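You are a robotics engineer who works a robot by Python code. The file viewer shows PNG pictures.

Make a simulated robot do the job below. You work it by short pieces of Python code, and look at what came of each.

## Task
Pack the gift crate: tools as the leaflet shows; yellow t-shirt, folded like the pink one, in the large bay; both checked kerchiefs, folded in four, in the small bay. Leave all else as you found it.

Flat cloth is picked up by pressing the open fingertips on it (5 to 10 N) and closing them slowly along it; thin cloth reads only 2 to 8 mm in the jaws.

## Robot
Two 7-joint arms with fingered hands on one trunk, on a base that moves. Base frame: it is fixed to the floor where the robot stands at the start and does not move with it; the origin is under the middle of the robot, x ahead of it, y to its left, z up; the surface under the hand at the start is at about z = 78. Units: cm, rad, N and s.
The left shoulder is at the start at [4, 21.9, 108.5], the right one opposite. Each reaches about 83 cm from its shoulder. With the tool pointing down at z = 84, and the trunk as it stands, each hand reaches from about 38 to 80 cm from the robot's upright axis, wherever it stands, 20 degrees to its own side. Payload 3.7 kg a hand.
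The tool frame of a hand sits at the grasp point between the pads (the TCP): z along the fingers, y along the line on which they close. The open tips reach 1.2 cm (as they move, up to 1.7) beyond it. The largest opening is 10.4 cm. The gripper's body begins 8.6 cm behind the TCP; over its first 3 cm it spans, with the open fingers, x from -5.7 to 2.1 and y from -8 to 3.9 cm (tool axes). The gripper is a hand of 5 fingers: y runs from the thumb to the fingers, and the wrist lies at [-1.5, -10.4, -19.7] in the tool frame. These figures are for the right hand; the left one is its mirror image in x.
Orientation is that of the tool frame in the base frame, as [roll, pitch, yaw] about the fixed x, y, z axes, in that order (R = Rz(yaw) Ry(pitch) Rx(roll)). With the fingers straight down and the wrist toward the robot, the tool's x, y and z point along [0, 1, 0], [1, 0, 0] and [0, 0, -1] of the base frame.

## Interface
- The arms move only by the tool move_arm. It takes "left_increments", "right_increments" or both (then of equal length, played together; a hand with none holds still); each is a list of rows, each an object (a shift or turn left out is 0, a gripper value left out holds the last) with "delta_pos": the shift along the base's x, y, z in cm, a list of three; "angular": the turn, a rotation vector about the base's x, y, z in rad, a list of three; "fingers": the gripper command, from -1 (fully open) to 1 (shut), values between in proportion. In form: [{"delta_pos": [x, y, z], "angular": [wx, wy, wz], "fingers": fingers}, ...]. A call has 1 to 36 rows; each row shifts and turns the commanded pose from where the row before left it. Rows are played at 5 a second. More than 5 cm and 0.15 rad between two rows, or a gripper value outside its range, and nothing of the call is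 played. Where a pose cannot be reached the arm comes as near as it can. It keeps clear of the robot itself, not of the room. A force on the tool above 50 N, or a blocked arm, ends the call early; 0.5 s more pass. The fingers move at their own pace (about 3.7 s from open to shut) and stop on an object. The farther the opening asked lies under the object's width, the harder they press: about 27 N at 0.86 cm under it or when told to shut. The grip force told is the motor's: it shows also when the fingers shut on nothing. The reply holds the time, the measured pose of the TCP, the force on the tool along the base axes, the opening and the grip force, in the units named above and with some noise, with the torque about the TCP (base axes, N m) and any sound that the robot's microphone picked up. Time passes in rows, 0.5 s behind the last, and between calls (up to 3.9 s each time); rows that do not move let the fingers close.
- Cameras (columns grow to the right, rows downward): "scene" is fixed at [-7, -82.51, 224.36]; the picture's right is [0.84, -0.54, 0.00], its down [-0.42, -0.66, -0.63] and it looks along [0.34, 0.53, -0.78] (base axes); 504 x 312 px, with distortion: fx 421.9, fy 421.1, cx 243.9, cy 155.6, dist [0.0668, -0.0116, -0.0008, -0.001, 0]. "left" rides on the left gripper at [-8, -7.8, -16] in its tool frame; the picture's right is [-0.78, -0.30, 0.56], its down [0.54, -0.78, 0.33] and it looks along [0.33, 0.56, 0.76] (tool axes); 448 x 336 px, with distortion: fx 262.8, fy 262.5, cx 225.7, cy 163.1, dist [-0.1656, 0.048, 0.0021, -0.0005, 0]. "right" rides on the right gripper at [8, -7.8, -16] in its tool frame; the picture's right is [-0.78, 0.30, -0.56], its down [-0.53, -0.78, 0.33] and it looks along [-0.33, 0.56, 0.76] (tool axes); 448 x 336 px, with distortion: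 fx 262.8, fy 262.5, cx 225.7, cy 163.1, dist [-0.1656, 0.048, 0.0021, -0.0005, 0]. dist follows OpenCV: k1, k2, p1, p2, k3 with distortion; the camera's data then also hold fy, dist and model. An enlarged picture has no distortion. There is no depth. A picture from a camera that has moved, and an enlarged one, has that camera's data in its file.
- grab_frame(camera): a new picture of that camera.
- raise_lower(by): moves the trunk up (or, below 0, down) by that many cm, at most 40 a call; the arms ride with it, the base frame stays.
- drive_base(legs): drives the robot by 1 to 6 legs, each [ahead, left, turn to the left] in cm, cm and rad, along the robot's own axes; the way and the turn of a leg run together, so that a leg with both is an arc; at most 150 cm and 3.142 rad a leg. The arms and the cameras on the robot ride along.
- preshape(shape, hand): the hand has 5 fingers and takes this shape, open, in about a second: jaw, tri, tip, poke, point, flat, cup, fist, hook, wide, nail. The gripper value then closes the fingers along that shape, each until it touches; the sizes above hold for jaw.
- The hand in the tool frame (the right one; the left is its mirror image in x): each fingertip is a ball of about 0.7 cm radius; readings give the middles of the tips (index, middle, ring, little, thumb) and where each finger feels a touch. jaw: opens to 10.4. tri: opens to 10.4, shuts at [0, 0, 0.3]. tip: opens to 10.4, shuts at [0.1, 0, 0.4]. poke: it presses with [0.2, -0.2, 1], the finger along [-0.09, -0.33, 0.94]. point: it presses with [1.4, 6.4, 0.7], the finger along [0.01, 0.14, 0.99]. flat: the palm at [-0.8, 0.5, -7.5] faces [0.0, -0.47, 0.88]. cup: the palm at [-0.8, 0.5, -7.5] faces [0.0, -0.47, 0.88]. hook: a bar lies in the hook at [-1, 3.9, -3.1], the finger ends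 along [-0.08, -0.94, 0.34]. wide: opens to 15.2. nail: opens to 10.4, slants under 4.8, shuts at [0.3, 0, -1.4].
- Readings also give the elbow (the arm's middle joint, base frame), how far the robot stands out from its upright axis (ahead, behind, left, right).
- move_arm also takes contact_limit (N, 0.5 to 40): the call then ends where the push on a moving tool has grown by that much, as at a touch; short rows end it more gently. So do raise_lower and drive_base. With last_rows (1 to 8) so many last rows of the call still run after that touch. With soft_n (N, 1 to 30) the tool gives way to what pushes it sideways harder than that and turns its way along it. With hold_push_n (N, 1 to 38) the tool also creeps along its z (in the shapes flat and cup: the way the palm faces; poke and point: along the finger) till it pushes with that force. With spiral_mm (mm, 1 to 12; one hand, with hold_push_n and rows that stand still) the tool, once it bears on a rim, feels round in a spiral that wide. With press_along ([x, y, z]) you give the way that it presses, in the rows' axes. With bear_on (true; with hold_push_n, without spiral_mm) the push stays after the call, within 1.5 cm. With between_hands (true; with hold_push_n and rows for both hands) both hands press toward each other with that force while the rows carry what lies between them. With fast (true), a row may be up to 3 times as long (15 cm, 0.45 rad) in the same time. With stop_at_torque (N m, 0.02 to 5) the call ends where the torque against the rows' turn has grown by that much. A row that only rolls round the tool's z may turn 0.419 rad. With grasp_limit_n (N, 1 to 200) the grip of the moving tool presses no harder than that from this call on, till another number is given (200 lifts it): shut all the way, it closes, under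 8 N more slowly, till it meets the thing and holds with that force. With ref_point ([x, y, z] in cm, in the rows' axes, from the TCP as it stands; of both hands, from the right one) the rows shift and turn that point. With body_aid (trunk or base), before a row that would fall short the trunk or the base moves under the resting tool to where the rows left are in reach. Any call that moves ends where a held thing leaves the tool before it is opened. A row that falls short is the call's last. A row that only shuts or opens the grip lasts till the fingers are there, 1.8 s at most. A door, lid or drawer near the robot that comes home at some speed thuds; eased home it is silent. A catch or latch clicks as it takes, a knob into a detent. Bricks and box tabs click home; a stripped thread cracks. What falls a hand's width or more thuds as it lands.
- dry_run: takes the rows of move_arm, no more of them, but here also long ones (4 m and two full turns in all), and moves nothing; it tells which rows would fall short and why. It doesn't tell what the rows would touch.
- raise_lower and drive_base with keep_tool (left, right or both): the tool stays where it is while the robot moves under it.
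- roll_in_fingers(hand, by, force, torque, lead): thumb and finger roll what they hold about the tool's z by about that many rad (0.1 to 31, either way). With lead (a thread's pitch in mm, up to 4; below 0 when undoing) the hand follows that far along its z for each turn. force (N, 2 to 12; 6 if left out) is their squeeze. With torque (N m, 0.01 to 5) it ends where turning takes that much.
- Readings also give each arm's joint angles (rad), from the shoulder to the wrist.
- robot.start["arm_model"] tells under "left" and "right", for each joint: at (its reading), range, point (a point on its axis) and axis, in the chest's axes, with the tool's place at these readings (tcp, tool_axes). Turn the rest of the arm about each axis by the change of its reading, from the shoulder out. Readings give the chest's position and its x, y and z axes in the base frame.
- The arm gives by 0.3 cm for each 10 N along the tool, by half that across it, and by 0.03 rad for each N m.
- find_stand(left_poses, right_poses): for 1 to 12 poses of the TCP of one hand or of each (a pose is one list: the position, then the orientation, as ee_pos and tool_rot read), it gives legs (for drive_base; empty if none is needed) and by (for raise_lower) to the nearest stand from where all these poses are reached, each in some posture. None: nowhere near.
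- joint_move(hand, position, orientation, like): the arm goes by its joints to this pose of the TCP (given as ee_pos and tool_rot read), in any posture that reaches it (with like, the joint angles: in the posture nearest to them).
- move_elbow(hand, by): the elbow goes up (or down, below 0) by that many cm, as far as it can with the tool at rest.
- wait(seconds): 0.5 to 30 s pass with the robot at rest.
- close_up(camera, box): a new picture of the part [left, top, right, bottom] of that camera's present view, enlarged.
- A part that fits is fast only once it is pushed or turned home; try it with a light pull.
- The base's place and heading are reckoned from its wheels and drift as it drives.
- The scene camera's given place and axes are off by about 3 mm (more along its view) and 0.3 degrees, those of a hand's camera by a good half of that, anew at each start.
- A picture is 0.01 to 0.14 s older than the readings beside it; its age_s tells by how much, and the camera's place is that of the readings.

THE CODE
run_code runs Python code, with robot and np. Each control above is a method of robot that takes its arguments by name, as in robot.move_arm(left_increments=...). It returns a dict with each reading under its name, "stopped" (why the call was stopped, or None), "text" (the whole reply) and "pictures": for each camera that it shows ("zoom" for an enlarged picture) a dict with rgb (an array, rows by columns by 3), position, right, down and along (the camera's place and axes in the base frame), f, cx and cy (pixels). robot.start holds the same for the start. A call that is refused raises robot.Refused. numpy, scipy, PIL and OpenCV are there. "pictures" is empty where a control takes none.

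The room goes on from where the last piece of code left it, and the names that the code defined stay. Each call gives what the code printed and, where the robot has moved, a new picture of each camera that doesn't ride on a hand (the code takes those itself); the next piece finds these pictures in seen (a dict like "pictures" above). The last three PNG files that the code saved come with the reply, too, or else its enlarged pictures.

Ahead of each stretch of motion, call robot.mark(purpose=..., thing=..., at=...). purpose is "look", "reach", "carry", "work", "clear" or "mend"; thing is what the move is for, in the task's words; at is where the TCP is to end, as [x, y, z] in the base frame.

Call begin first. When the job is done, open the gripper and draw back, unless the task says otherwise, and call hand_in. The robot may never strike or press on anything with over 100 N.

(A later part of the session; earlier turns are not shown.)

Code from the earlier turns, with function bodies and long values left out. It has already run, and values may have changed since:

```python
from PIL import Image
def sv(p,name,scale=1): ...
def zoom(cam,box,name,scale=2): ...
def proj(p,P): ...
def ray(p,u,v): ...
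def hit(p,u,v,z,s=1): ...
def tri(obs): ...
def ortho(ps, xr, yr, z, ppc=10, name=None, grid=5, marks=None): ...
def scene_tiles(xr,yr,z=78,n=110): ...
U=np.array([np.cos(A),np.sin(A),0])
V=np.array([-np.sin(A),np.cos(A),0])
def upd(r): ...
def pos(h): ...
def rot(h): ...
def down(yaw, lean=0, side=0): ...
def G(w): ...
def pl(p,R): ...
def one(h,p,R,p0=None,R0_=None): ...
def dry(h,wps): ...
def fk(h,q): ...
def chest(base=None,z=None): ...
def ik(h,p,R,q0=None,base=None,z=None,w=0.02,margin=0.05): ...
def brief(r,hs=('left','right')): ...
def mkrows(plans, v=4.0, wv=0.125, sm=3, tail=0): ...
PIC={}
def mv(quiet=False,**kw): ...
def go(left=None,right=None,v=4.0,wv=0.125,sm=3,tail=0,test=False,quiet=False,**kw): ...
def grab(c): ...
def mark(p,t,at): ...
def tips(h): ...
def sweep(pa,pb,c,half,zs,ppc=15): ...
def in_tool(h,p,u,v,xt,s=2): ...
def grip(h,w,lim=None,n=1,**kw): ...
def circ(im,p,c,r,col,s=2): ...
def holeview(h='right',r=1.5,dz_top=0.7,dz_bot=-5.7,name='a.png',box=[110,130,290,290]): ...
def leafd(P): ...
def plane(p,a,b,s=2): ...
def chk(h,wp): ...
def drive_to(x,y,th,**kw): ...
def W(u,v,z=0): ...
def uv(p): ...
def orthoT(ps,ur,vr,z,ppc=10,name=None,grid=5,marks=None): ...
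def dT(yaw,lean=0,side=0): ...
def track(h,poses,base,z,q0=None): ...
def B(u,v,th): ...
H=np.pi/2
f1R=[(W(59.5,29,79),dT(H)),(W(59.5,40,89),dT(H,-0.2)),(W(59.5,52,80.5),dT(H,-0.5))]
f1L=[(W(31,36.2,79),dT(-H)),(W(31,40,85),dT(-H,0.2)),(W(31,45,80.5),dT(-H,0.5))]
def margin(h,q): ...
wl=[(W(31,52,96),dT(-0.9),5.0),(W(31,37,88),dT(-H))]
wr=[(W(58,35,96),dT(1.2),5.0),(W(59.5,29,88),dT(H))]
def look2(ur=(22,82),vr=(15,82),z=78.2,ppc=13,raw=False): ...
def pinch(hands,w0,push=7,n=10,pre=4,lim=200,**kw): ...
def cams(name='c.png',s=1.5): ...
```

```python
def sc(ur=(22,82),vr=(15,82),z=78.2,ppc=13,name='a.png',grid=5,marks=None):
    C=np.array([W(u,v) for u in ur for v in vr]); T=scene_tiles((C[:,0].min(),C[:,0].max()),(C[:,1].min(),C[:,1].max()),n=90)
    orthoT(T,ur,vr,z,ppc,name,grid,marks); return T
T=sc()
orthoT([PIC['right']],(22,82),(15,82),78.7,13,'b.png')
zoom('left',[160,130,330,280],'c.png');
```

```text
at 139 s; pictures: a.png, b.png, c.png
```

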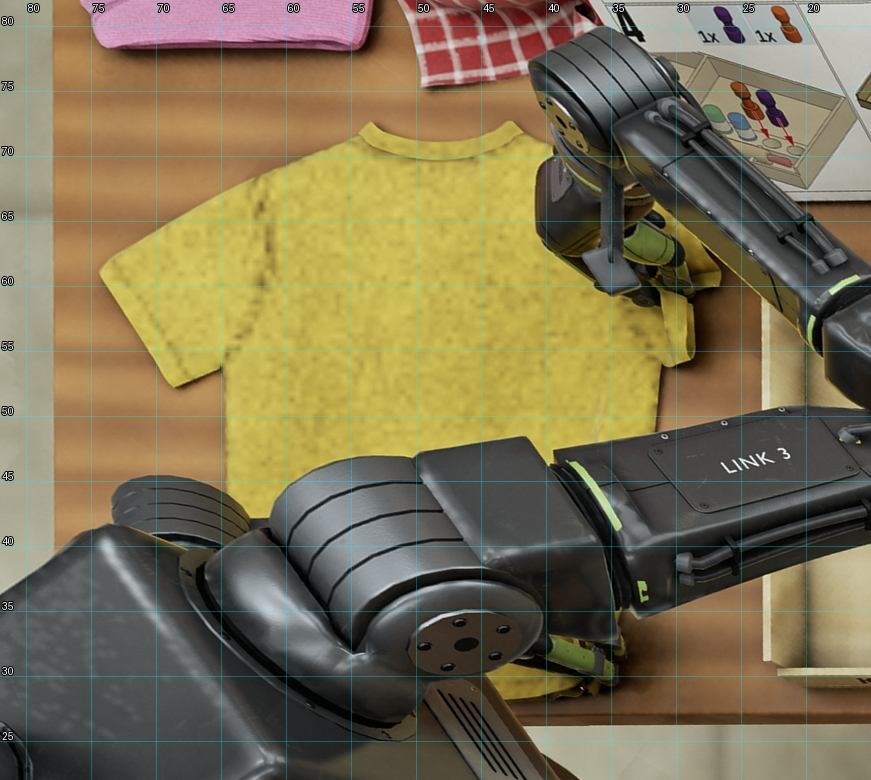

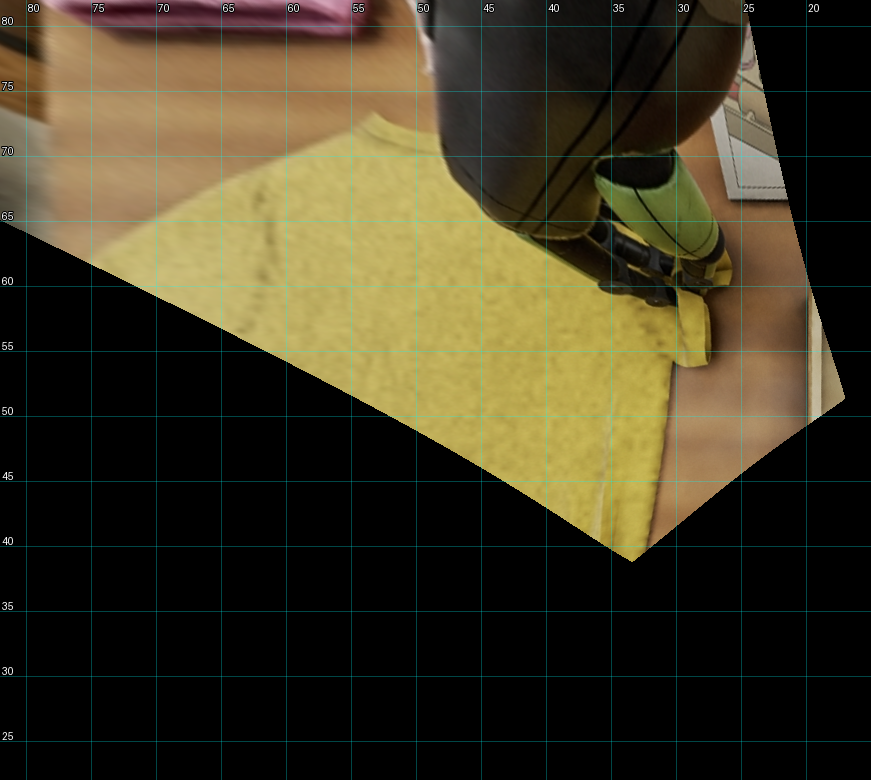

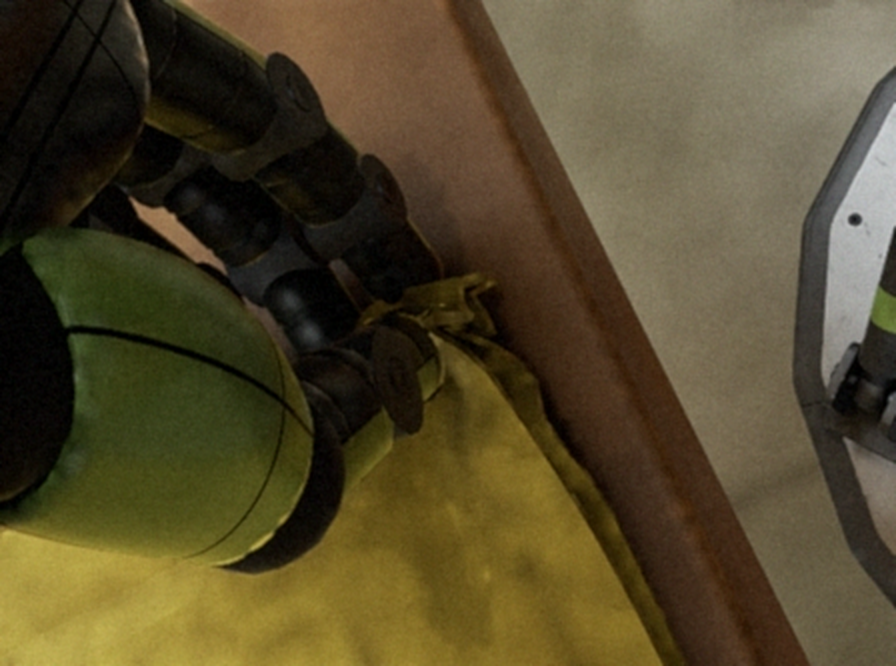

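```python
mark('work','yellow t-shirt',W(59.6,48.8,81))
wl=[(W(30.3,36.2,82),dT(-H,0.05)),(W(30.3,39.5,83.6),dT(-H,0.25)),(W(30.3,42.5,83),dT(-H,0.42)),(W(30.3,44,81.2),dT(-H,0.5))]
wr=[(W(59.6,30.5,85),dT(H,-0.05)),(W(59.6,38,88.5),dT(H,-0.25)),(W(59.6,45,85.5),dT(H,-0.42)),(W(59.6,48.8,81.4),dT(H,-0.5))]
go(left=wl,right=wr,v=2.0)
T=sc(); cams()
```

```text
t=142.8 stop=None
 l p=[24.01, 47.88, 80.86] rot=[2.648, 0.001, 0.139] F=[0.1, 0.6, -1.8] w=0.35 gf=27.3 q=[0.68, 0.55, -1.17, 1.85, 1.89, -1.13, -1.28] el=[-5.0, 75.9, 93.08]
 r p=[52.35, 56.34, 80.94] rot=[-2.637, -0.005, -3.013] F=[0.2, -0.4, 1.2] w=0.28 gf=27.1 q=[0.91, 0.36, -0.78, 1.34, 0.88, -1.71, -0.34] el=[45.99, 29.21, 96.99]
  left joints allow a turn about the tool's z of: [2.618, -2.443] | right joints allow a turn about the tool's z of: [1.396, -1.047]
  base [3.81, 33.62, 0.736] chest z 114.4
at 143 s; pictures: scene, a.png, c.png
```

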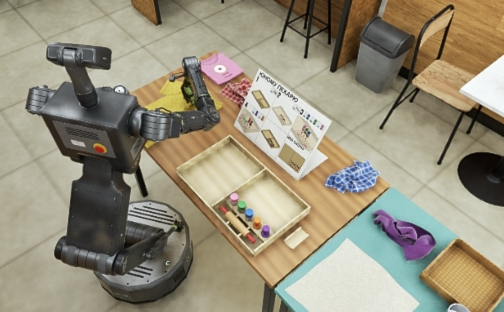

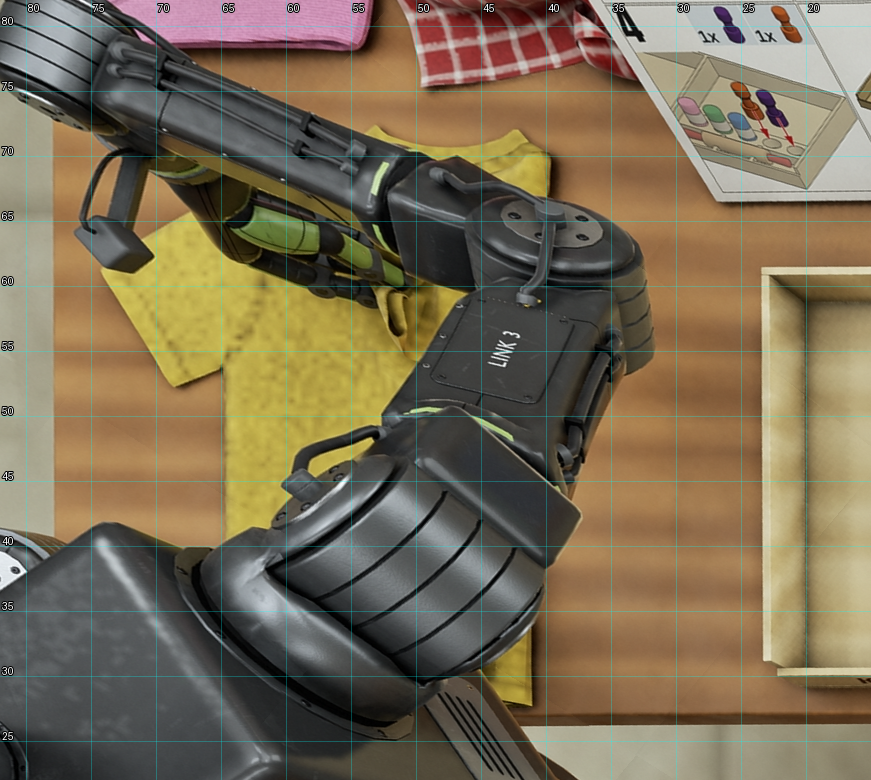

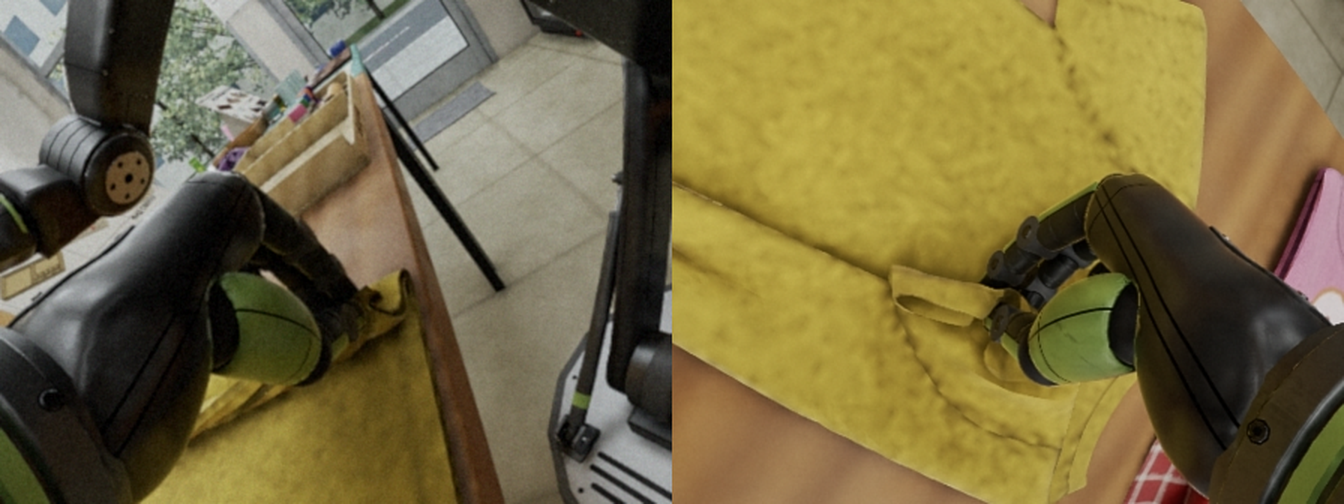

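```python
orthoT([PIC['right']],(22,82),(25,82),78.9,13,'a.png'); orthoT([PIC['left']],(22,60),(25,65),78.9,16,'b.png'); zoom('left',[110,140,310,320],'c.png');
```

```text
at 143 s; pictures: a.png, b.png, c.png
```

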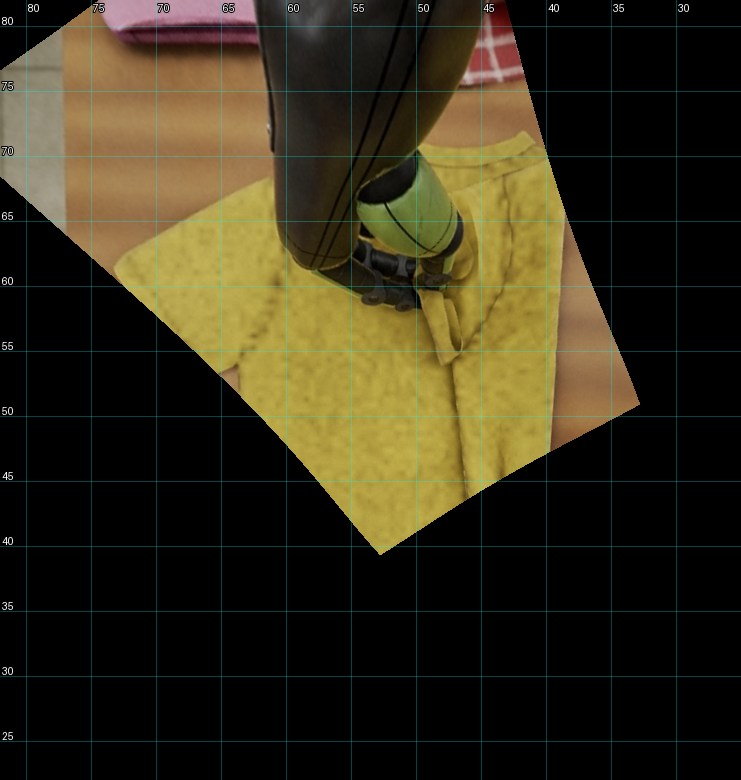

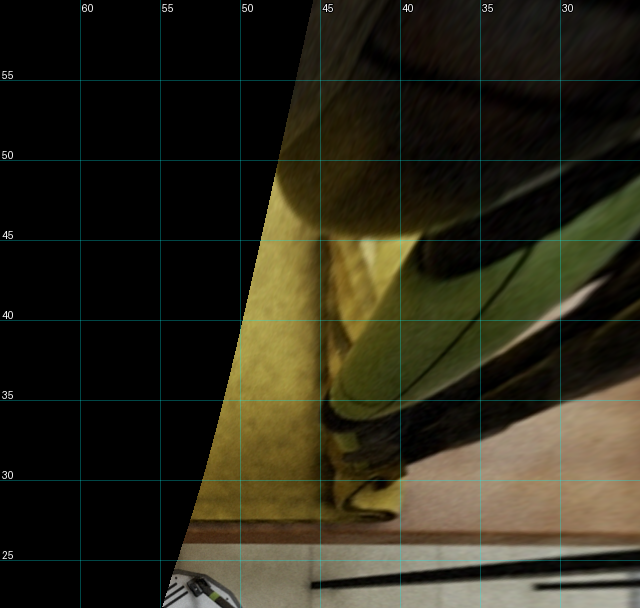

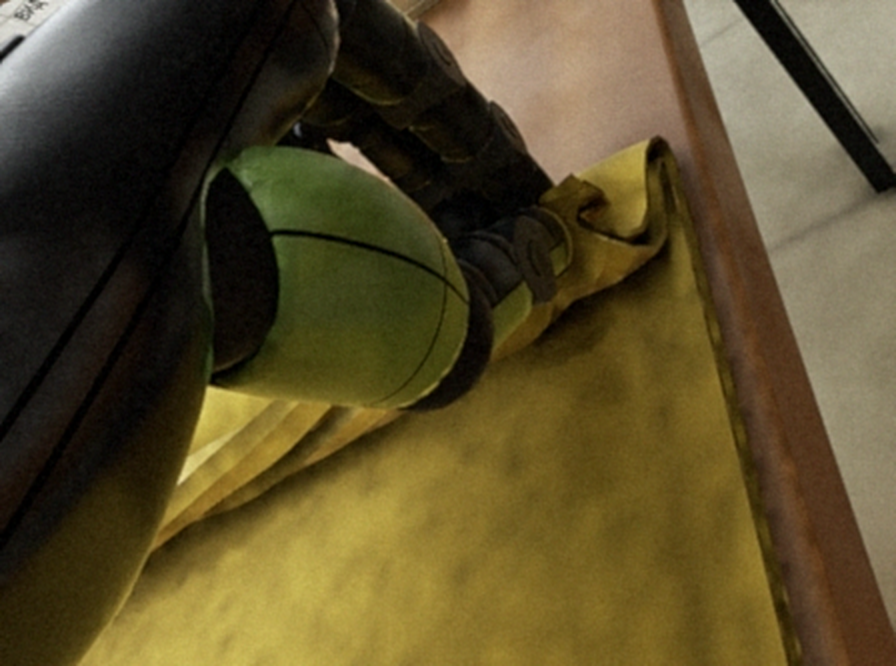

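```python
mv(left_increments=[{'delta_pos':[0,0,0.1],'fingers':G(2.6)}]*4,right_increments=[{'delta_pos':[0,0,0.1],'fingers':G(2.6)}]*4)
zoom('left',[110,140,310,320],'a.png');zoom('right',[110,130,310,310],'b.png');
print(tips('left')[:,2],tips('right')[:,2])
```

```text
t=144.1 stop=None
 l p=[24.05, 47.86, 81.24] rot=[2.648, 0.001, 0.139] F=[-0.7, 0.7, -1.9] w=2.66 gf=0.0 q=[0.68, 0.55, -1.17, 1.86, 1.89, -1.13, -1.27] el=[-4.89, 75.99, 93.19]
 r p=[52.41, 56.38, 81.34] rot=[-2.637, -0.005, -3.013] F=[0.4, -0.4, 1.0] w=2.66 gf=0.2 q=[0.91, 0.36, -0.77, 1.34, 0.88, -1.71, -0.34] el=[46.1, 29.3, 97.1]
  left joints allow a turn about the tool's z of: [2.618, -2.443] | right joints allow a turn about the tool's z of: [2.618, -1.047]
  base [3.81, 33.62, 0.736] chest z 114.4
[81.83 81.87 82.19 83.37 79.93] [79.97 80.   80.38 81.31 81.99]
at 144 s; pictures: scene, a.png, b.png
```

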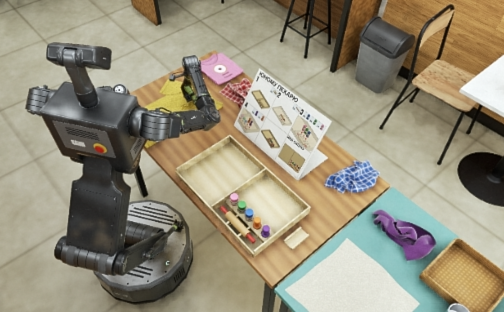

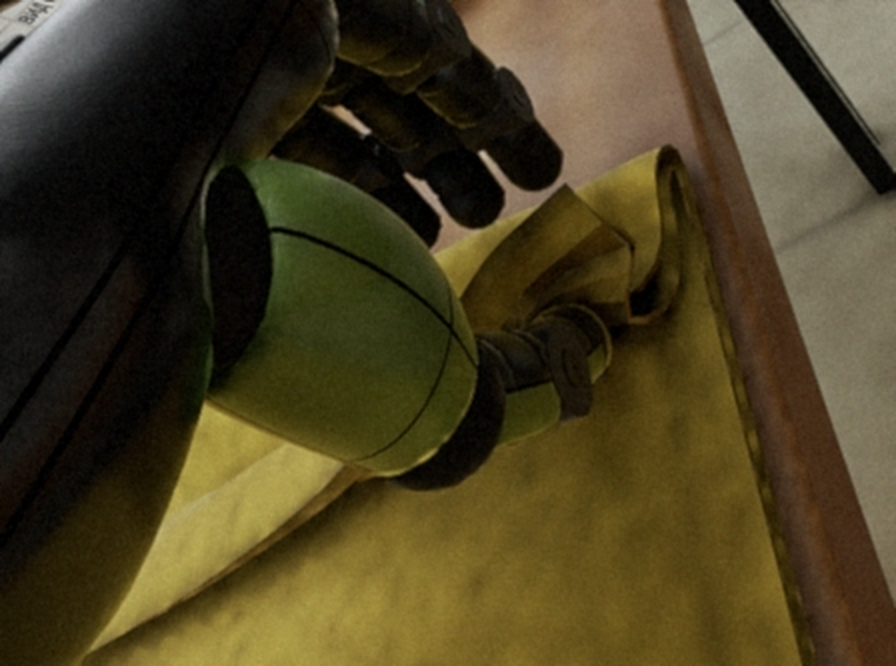

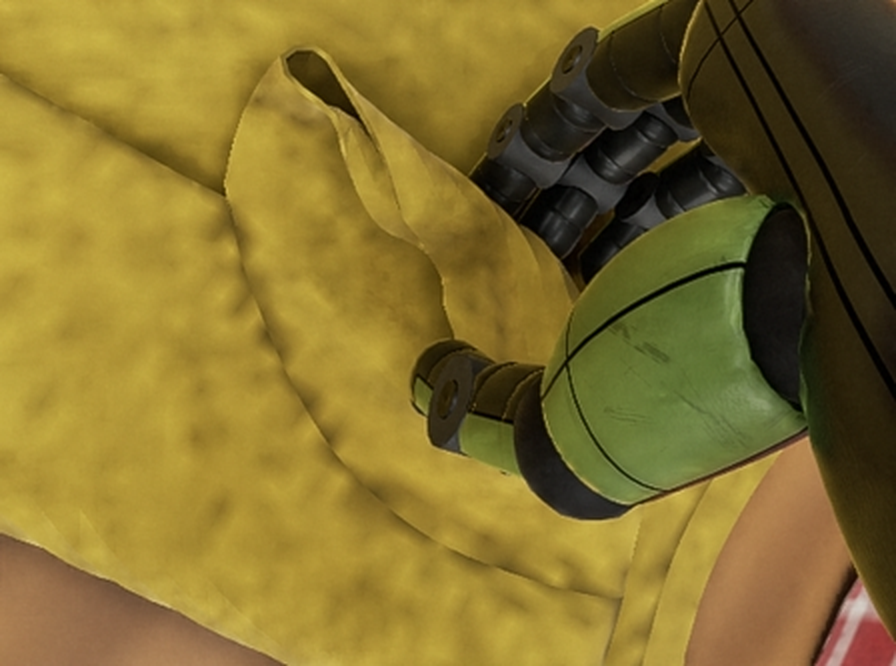

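```python
mark('work','yellow t-shirt',W(59.6,58.5,81))
wl=[(W(30.0,43.6,81.6),dT(-H,0.1),5.0),(W(30.0,43.4,80.6),dT(-H,-0.13),None,0.6),(W(30.0,51.5,80.6),None,None,1.5)]
wr=[(W(60.3,48.8,81.7),dT(H,-0.1),5.0),(W(60.3,48.6,80.75),dT(H,0.13),None,0.6),(W(60.3,58.5,80.7),None,None,1.5)]
go(left=wl,right=wr,sm=2,wv=0.1)
zoom('left',[110,100,350,320],'a.png');zoom('right',[60,100,310,330],'b.png');
```

```text
t=147.6 stop=None
 l p=[22.78, 55.04, 80.63] rot=[-3.009, 0.002, 0.138] F=[0.2, -0.5, 0.7] w=4.93 gf=0.1 q=[1.0, 0.56, -1.38, 2.04, 1.44, -1.3, -0.79] el=[-0.81, 79.7, 99.7]
 r p=[51.85, 66.04, 80.69] rot=[3.019, 0.005, -3.006] F=[0.0, -0.4, 0.1] w=4.93 gf=0.0 q=[0.72, 0.34, -0.56, 1.37, 1.0, -1.17, -0.54] el=[43.19, 27.29, 92.71]
  left joints allow a turn about the tool's z of: [2.967, -2.793] | right joints allow a turn about the tool's z of: [2.618, -1.222]
  base [3.81, 33.62, 0.736] chest z 114.4
at 148 s; pictures: scene, a.png, b.png
```

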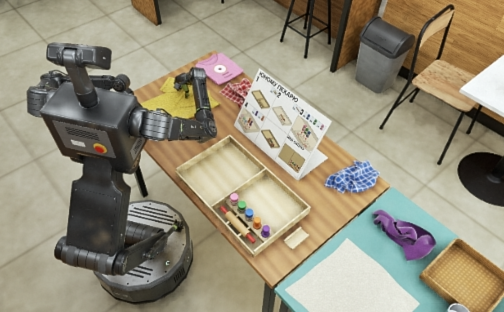

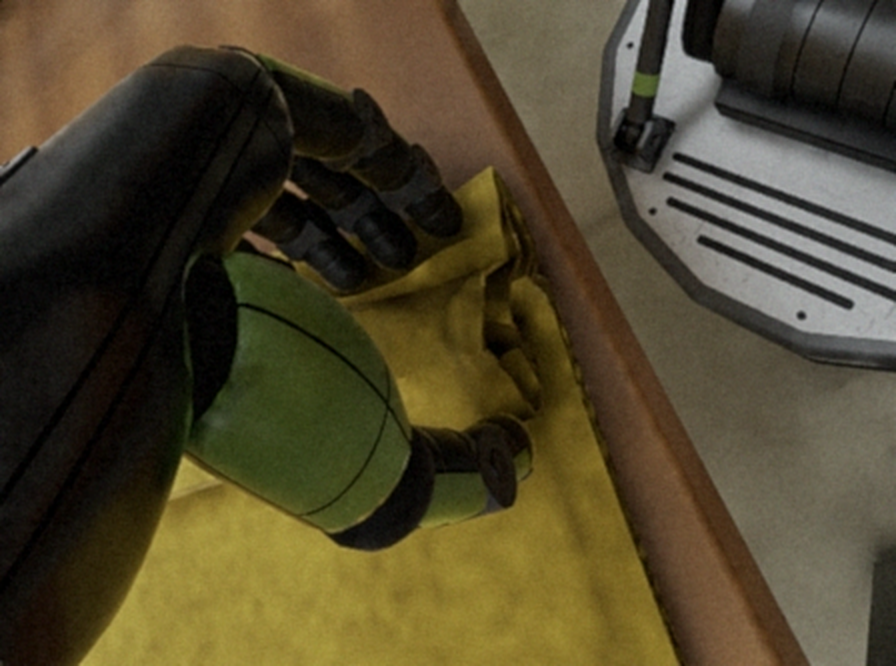

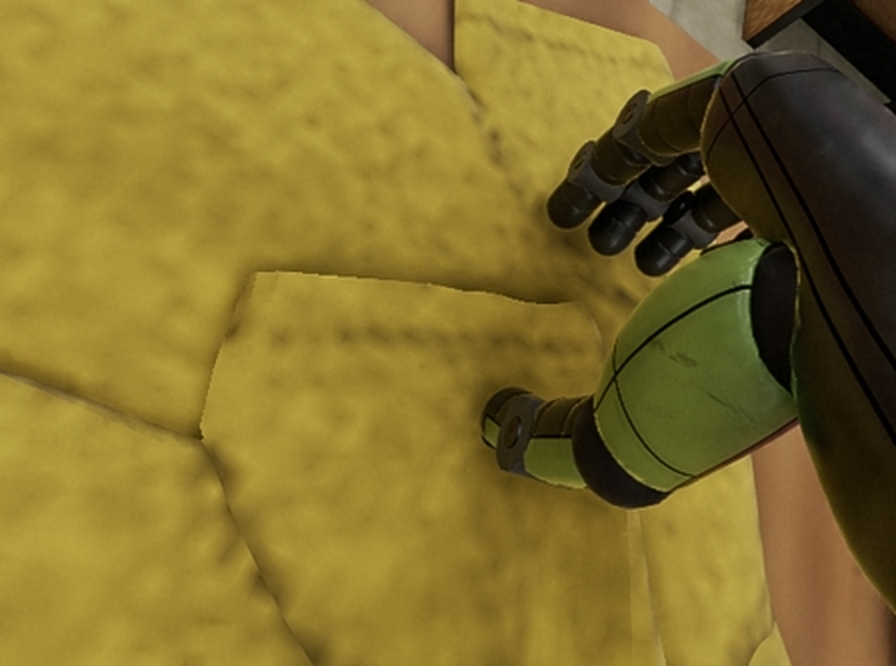

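```python
mark('clear','yellow t-shirt',W(30,51,90))
go(left=[(W(30,51.3,84),None,None,1.5),(W(30,51,90),dT(-H))],right=[(W(60.3,59,84),None,None,1.5),(W(59,66,90),dT(H))],sm=2)
Pl=grab('left'); orthoT([Pl],(22,55),(30,68),78.9,22,'a.png'); zoom('left',[150,100,400,330],'b.png'); T=sc(name='c.png')
```

```text
t=150.1 stop=None
 l p=[22.97, 54.59, 89.9] rot=[-3.141, 0.0, 0.127] F=[0.2, 0.0, -0.4] w=4.93 gf=0.0 q=[1.1, 0.58, -1.21, 2.1, 1.71, -1.37, -0.76] el=[-0.49, 81.01, 102.59]
 r p=[49.52, 73.45, 90.02] rot=[3.14, -0.005, -3.003] F=[0.0, 0.0, 0.3] w=4.93 gf=0.1 q=[1.04, 0.13, -0.65, 1.15, 0.92, -1.37, -0.38] el=[43.9, 36.8, 99.91]
  left joints allow a turn about the tool's z of: [2.793, -1.047] | right joints allow a turn about the tool's z of: [2.269, -0.698]
  base [3.8, 33.62, 0.736] chest z 114.4
at 150 s; pictures: scene, a.png, b.png, c.png
```

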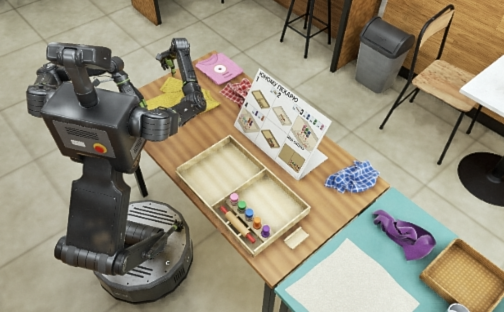

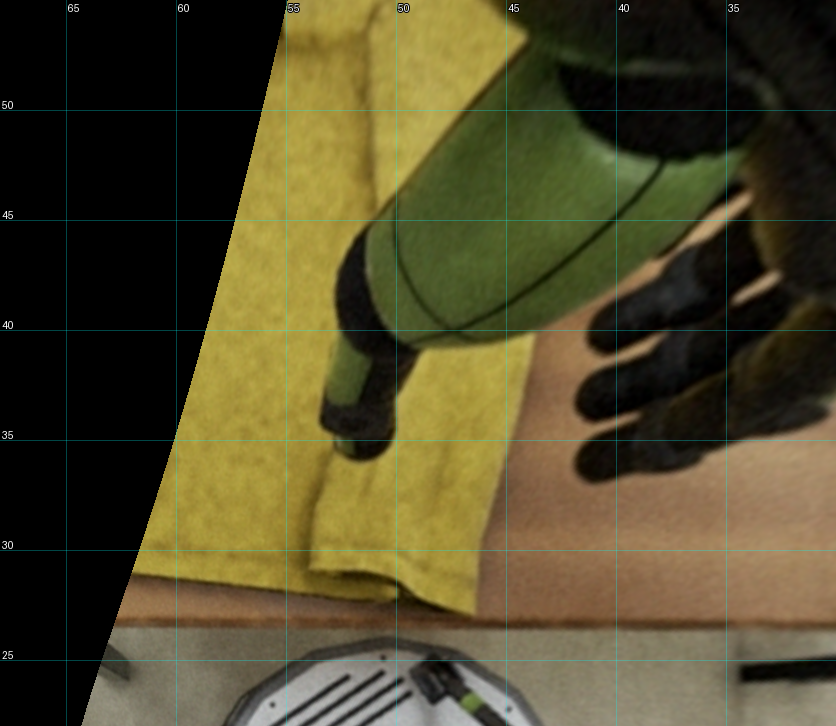

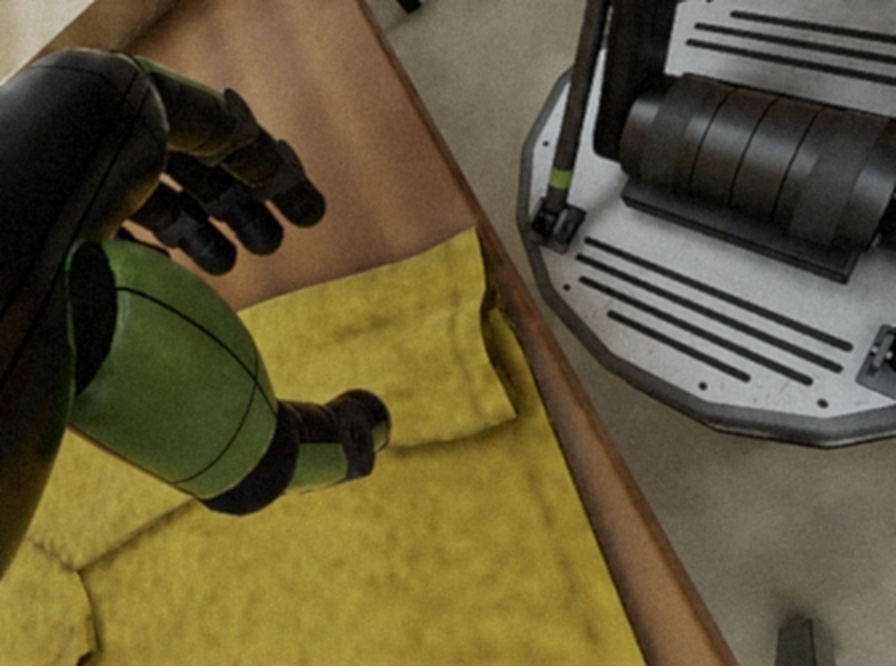

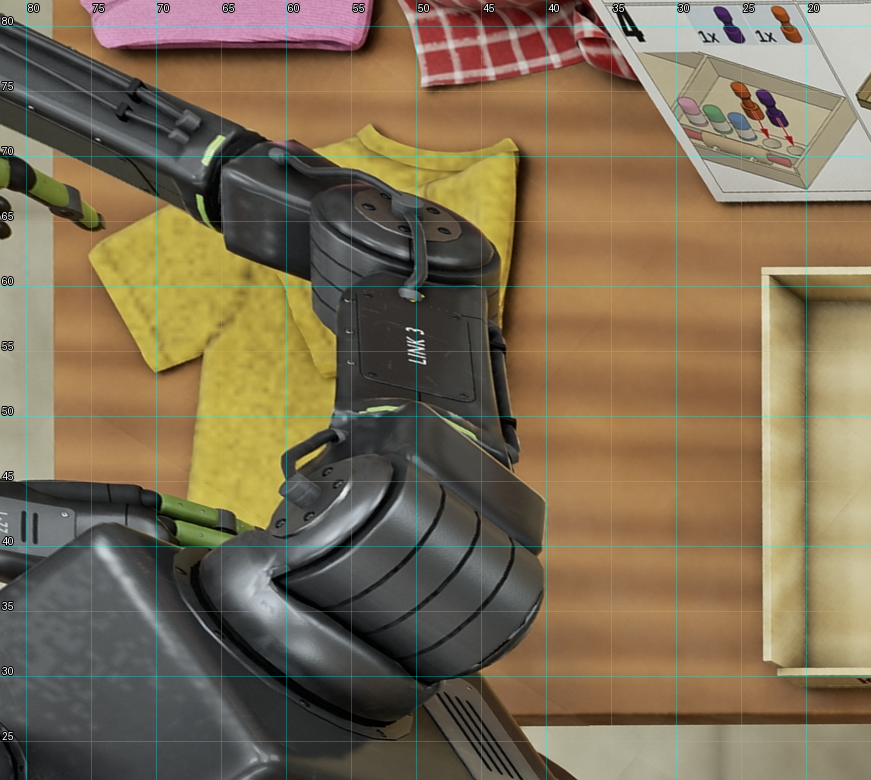

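```python
mark('mend','yellow t-shirt',W(63,38.4,80.7))
S_=-0.105
go(left=[(W(31.3,52.9,85),dT(-H+S_,-0.15)),(W(31.3,52.9,81.4),None,None,2)],right=[(W(63.5,44.5,87),dT(H+S_,-0.15)),(W(63.5,43.9,81.4),None,None,2)],quiet=True)
def touch(h,dz=1.6,lim=1.0,step=0.15):
    r=mv(**{h+'_increments':[{'delta_pos':[0,0,-step]}]*int(dz/step)},contact_limit=lim); print(tips(h)[:,2]); return r
touch('right');touch('left')
cams(); orthoT([PIC['right']],(40,80),(30,70),79.2,18,'a.png'); orthoT([PIC['left']],(22,55),(30,68),78.9,18,'b.png')
```

```text
t=155.5 stop=stopped in row 7 (right hand): the force on the tool changed by as much as was asked; the commanded pose now lies on the row's line, as far along as the tool got
 r p=[57.08, 51.95, 80.61] rot=[-2.997, 0.005, -3.118] F=[0.4, -0.1, 1.7] w=4.93 gf=0.1 q=[0.65, 0.61, -0.51, 1.55, 1.01, -1.42, -0.43] el=[45.7, 19.11, 94.33]
  right joints allow a turn about the tool's z of: [2.443, -1.571] | stopped in row 7 (right hand): the force on the tool changed by as much as was asked; the commanded pose now lies on the row's line, as far along as the tool got
  base [3.81, 33.62, 0.736] chest z 114.3
[79.74 79.82 80.12 81.4  80.83]
t=158.0 stop=stopped in row 10 (left hand): the force on the tool changed by as much as was asked; the commanded pose now lies on the row's line, as far along as the tool got
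 l p=[23.83, 56.69, 80.25] rot=[-2.996, 0.004, 0.034] F=[0.6, -0.6, 1.4] w=5.0 gf=0.1 q=[1.03, 0.53, -1.38, 1.95, 1.51, -1.35, -0.95] el=[0.11, 79.7, 100.1]
  left joints allow a turn about the tool's z of: [2.793, -2.793] | stopped in row 10 (left hand): the force on the tool changed by as much as was asked; the commanded pose now lies on the row's line, as far along as the tool got
  base [3.81, 33.62, 0.736] chest z 114.3
[79.33 79.38 79.66 80.9  80.42]
at 158 s; pictures: scene, c.png, a.png, b.png
```

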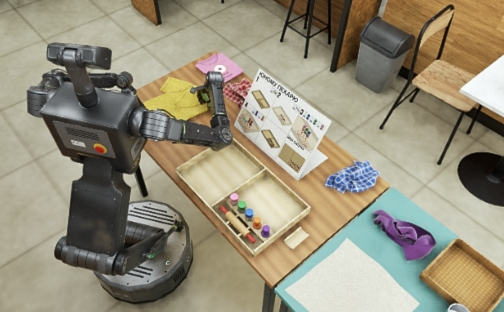

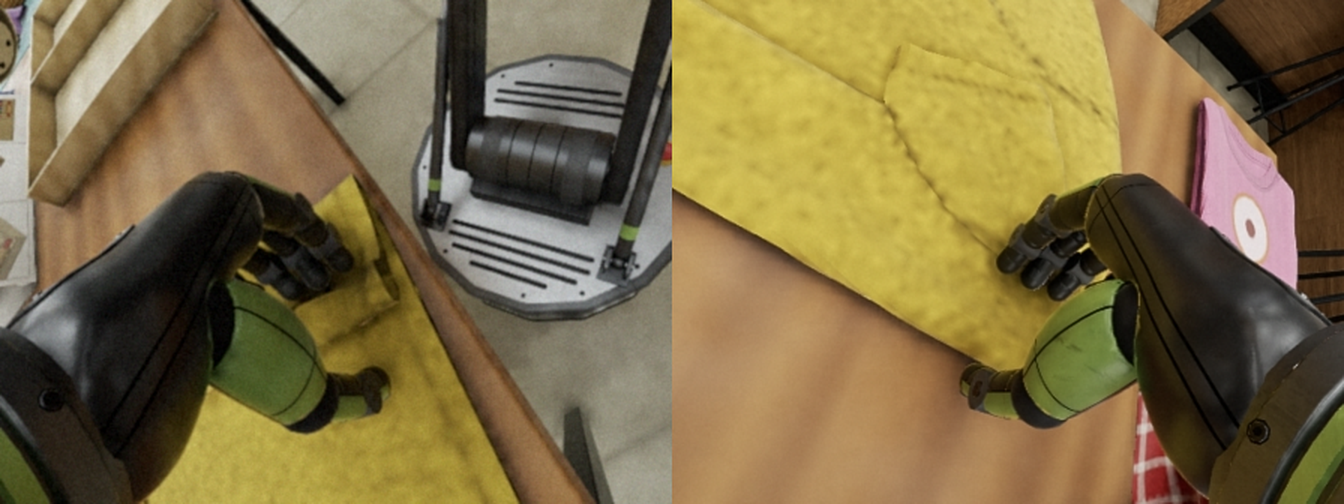

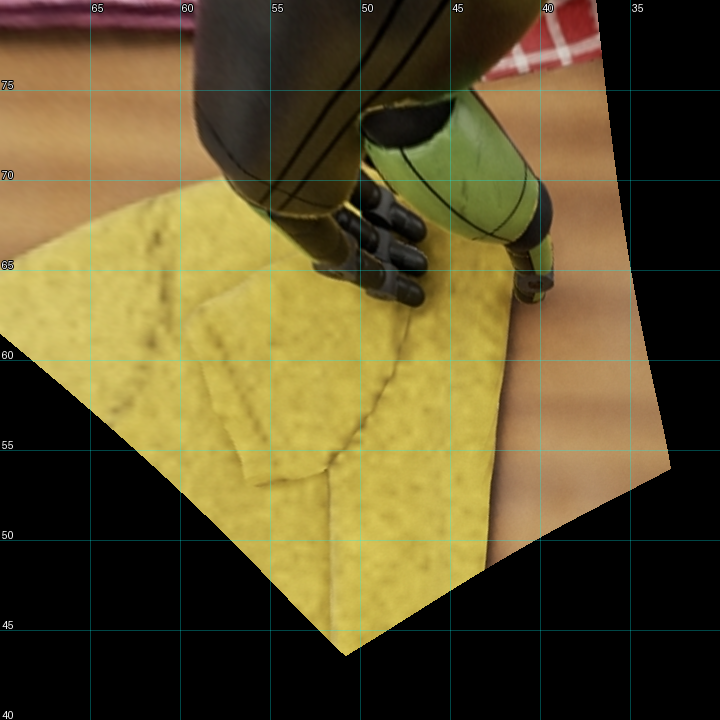

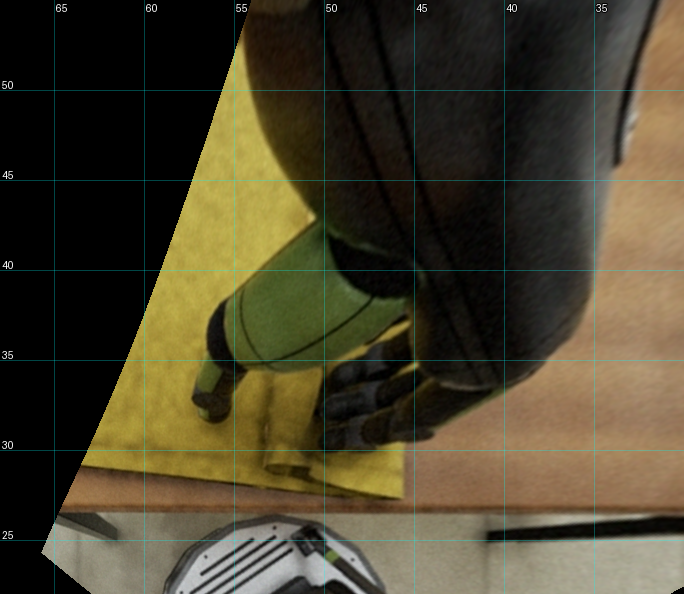

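```python
out=-(np.cos(S_)*V-np.sin(S_)*U)
print(uv(out))
go(left=[(pos('left')+out*2.3+[0,0,0.06],None,None,0.6)],right=[(pos('right')+out*2.8+[0,0,0.06],None,None,0.6)],sm=1)
grab('left');grab('right'); orthoT([PIC['right']],(40,80),(30,70),79.2,18,'a.png'); orthoT([PIC['left']],(22,55),(30,68),78.9,18,'b.png'); T=sc(name='c.png')
```

```text
[-0.1  -0.99 -0.  ]
t=159.5 stop=None
 l p=[23.87, 54.33, 80.32] rot=[-2.994, 0.004, 0.034] F=[0.4, 0.0, 0.9] w=5.0 gf=0.1 q=[1.02, 0.48, -1.4, 1.98, 1.47, -1.34, -0.88] el=[1.29, 79.02, 99.61]
 r p=[57.19, 49.15, 80.65] rot=[-2.996, 0.005, -3.116] F=[-0.1, 0.5, 0.9] w=5.04 gf=0.1 q=[0.59, 0.68, -0.47, 1.62, 1.05, -1.41, -0.44] el=[45.51, 16.4, 94.39]
  left joints allow a turn about the tool's z of: [2.967, -2.793] | right joints allow a turn about the tool's z of: [2.443, -2.443]
  base [3.81, 33.62, 0.736] chest z 114.3
at 160 s; pictures: scene, a.png, b.png, c.png
```

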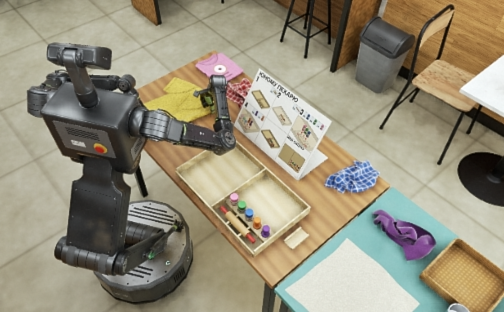

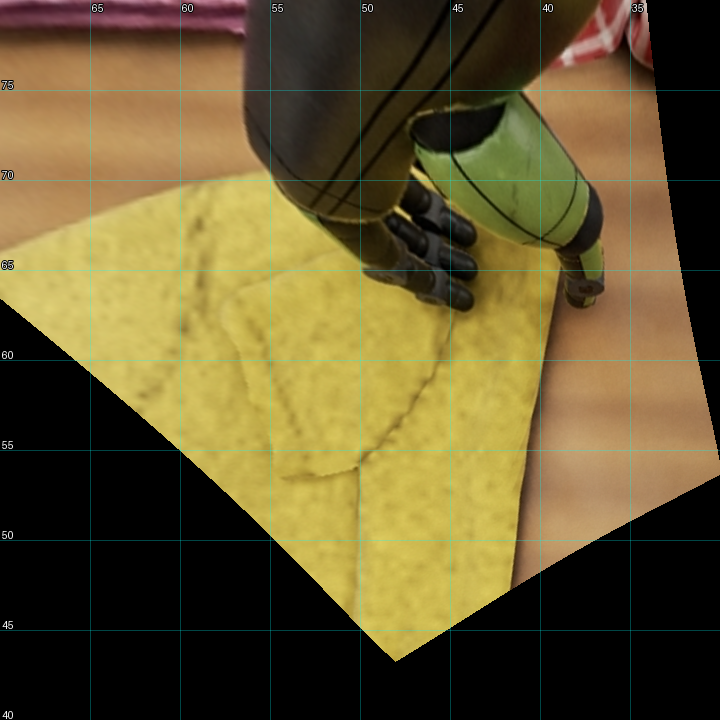

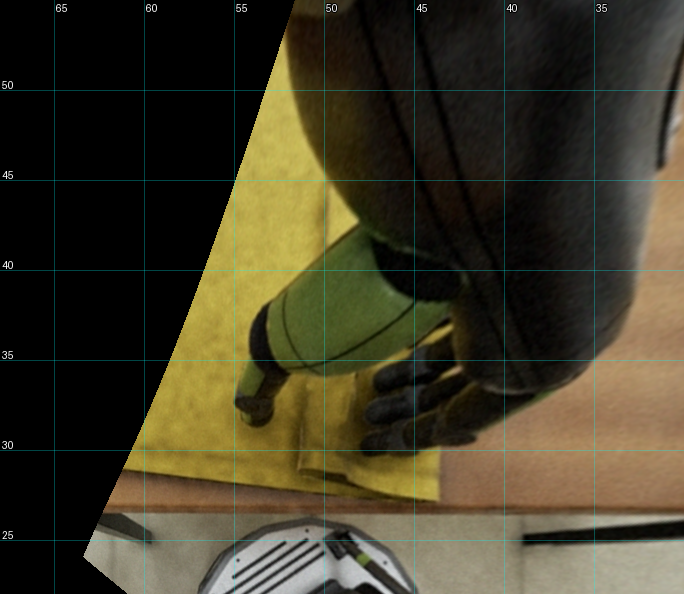

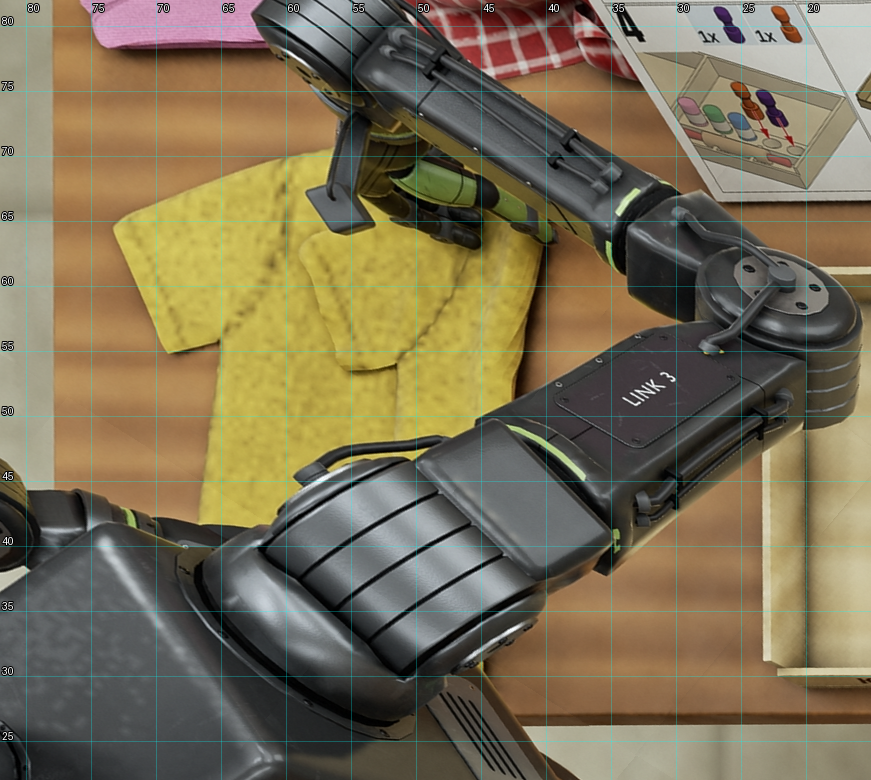

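```python
pL=pos('left'); pL[2]=79.6
go(left=[(pL,dT(-H+S_,0.065))],wv=0.08,sm=1,quiet=True)
n=6; rows=[{'delta_pos':[0,0,0]}]*2+[{'delta_pos':list(out*1.3/n),'fingers':G(5+2.6*(i+1)/n)} for i in range(n)]
mv(left_increments=rows,hold_push_n=3); print(tips('left')[:,2])
grab('left'); orthoT([PIC['left']],(22,55),(30,68),78.7,18,'b.png')
wl=[(pos('left')+[0,0,4],None,None,2),(W(45,62,87),dT(-0.9),3.0),(W(61,63,85),dT(-0.5,0.0)),(W(61,63,80.2),None,None,1.5)]
go(left=wl,test=True)
```

```text
t=162.7 stop=None
 l p=[23.94, 52.99, 79.7] rot=[3.081, 0.0, 0.03] F=[0.7, -0.1, 2.5] w=7.77 gf=2.2 q=[0.93, 0.53, -1.33, 1.91, 1.62, -1.26, -1.06] el=[-0.89, 78.58, 97.79]
  left joints allow a turn about the tool's z of: [2.793, -2.793]
  base [3.81, 33.62, 0.736] chest z 114.3
[79.58 79.57 79.87 81.27 79.1 ]
18 rows: every row is in reach
left fingertips at the last pose, as now bent (base frame): [[56.0, 68.5, 79.7], [56.6, 70.1, 79.7], [57.2, 71.7, 80.0], [57.7, 73.0, 81.4], [47.3, 72.4, 79.8]]
at 163 s; pictures: scene, b.png
```

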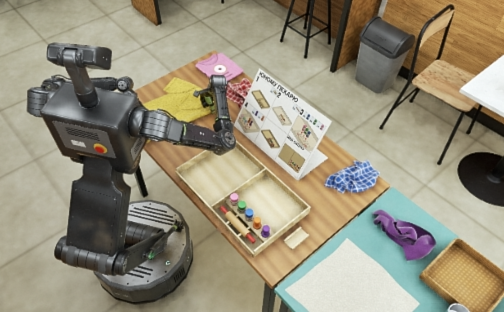

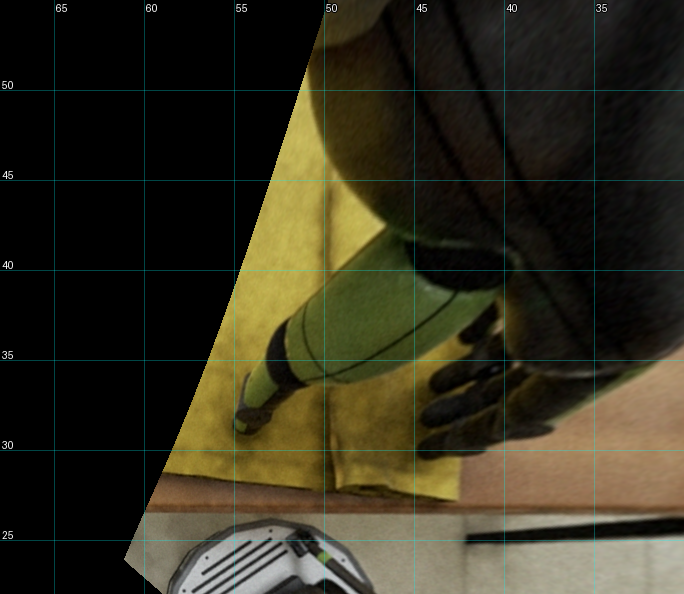

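```python
mark('mend','yellow t-shirt',W(61,63,79.5))
wl=[(pos('left')+[0,0,4],None,None,2),(W(45,62,87),dT(-0.9),5.0),(W(62,64,85),dT(-0.6,0.0)),(W(62,64,80.2),None,None,1.5)]
go(left=wl)
mv(left_increments=[{'delta_pos':[0,0,0]}]*4,hold_push_n=6,bear_on=True)
go(right=[(pos('right')+out*2.4+[0,0,-0.04],None,None,0.6)],sm=1)
grab('left');grab('right'); orthoT([PIC['right']],(40,80),(30,70),78.9,18,'a.png'); orthoT([PIC['left']],(40,80),(30,78),78.9,18,'b.png'); T=sc(name='c.png')
```

```text
t=167.0 stop=None
 l p=[52.85, 71.77, 80.08] rot=[3.138, 0.002, 1.105] F=[0.3, -0.2, -0.2] w=5.04 gf=0.0 q=[1.22, -0.03, -1.2, 0.56, 1.53, -0.97, -0.82] el=[15.71, 70.7, 104.1]
  left joints allow a turn about the tool's z of: [0.0, -1.92]
  base [3.81, 33.62, 0.736] chest z 114.3
t=168.0 stop=None
 l p=[52.85, 71.79, 79.73] rot=[3.134, 0.0, 1.105] F=[-0.8, 0.4, 5.8] w=5.04 gf=0.1 q=[1.21, -0.04, -1.2, 0.54, 1.54, -0.96, -0.84] el=[15.8, 70.48, 103.99]
  left joints allow a turn about the tool's z of: [0.0, -1.92]
  base [3.8, 33.62, 0.736] chest z 114.3
t=169.5 stop=None
 r p=[57.19, 46.74, 80.6] rot=[-2.996, 0.005, -3.118] F=[-0.1, 0.8, 1.1] w=5.0 gf=0.0 q=[0.54, 0.74, -0.43, 1.67, 1.09, -1.41, -0.44] el=[45.22, 14.1, 94.59]
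  right joints allow a turn about the tool's z of: [1.745, -2.618]
  base [3.81, 33.62, 0.736] chest z 114.3
at 169 s; pictures: scene, a.png, b.png, c.png
```

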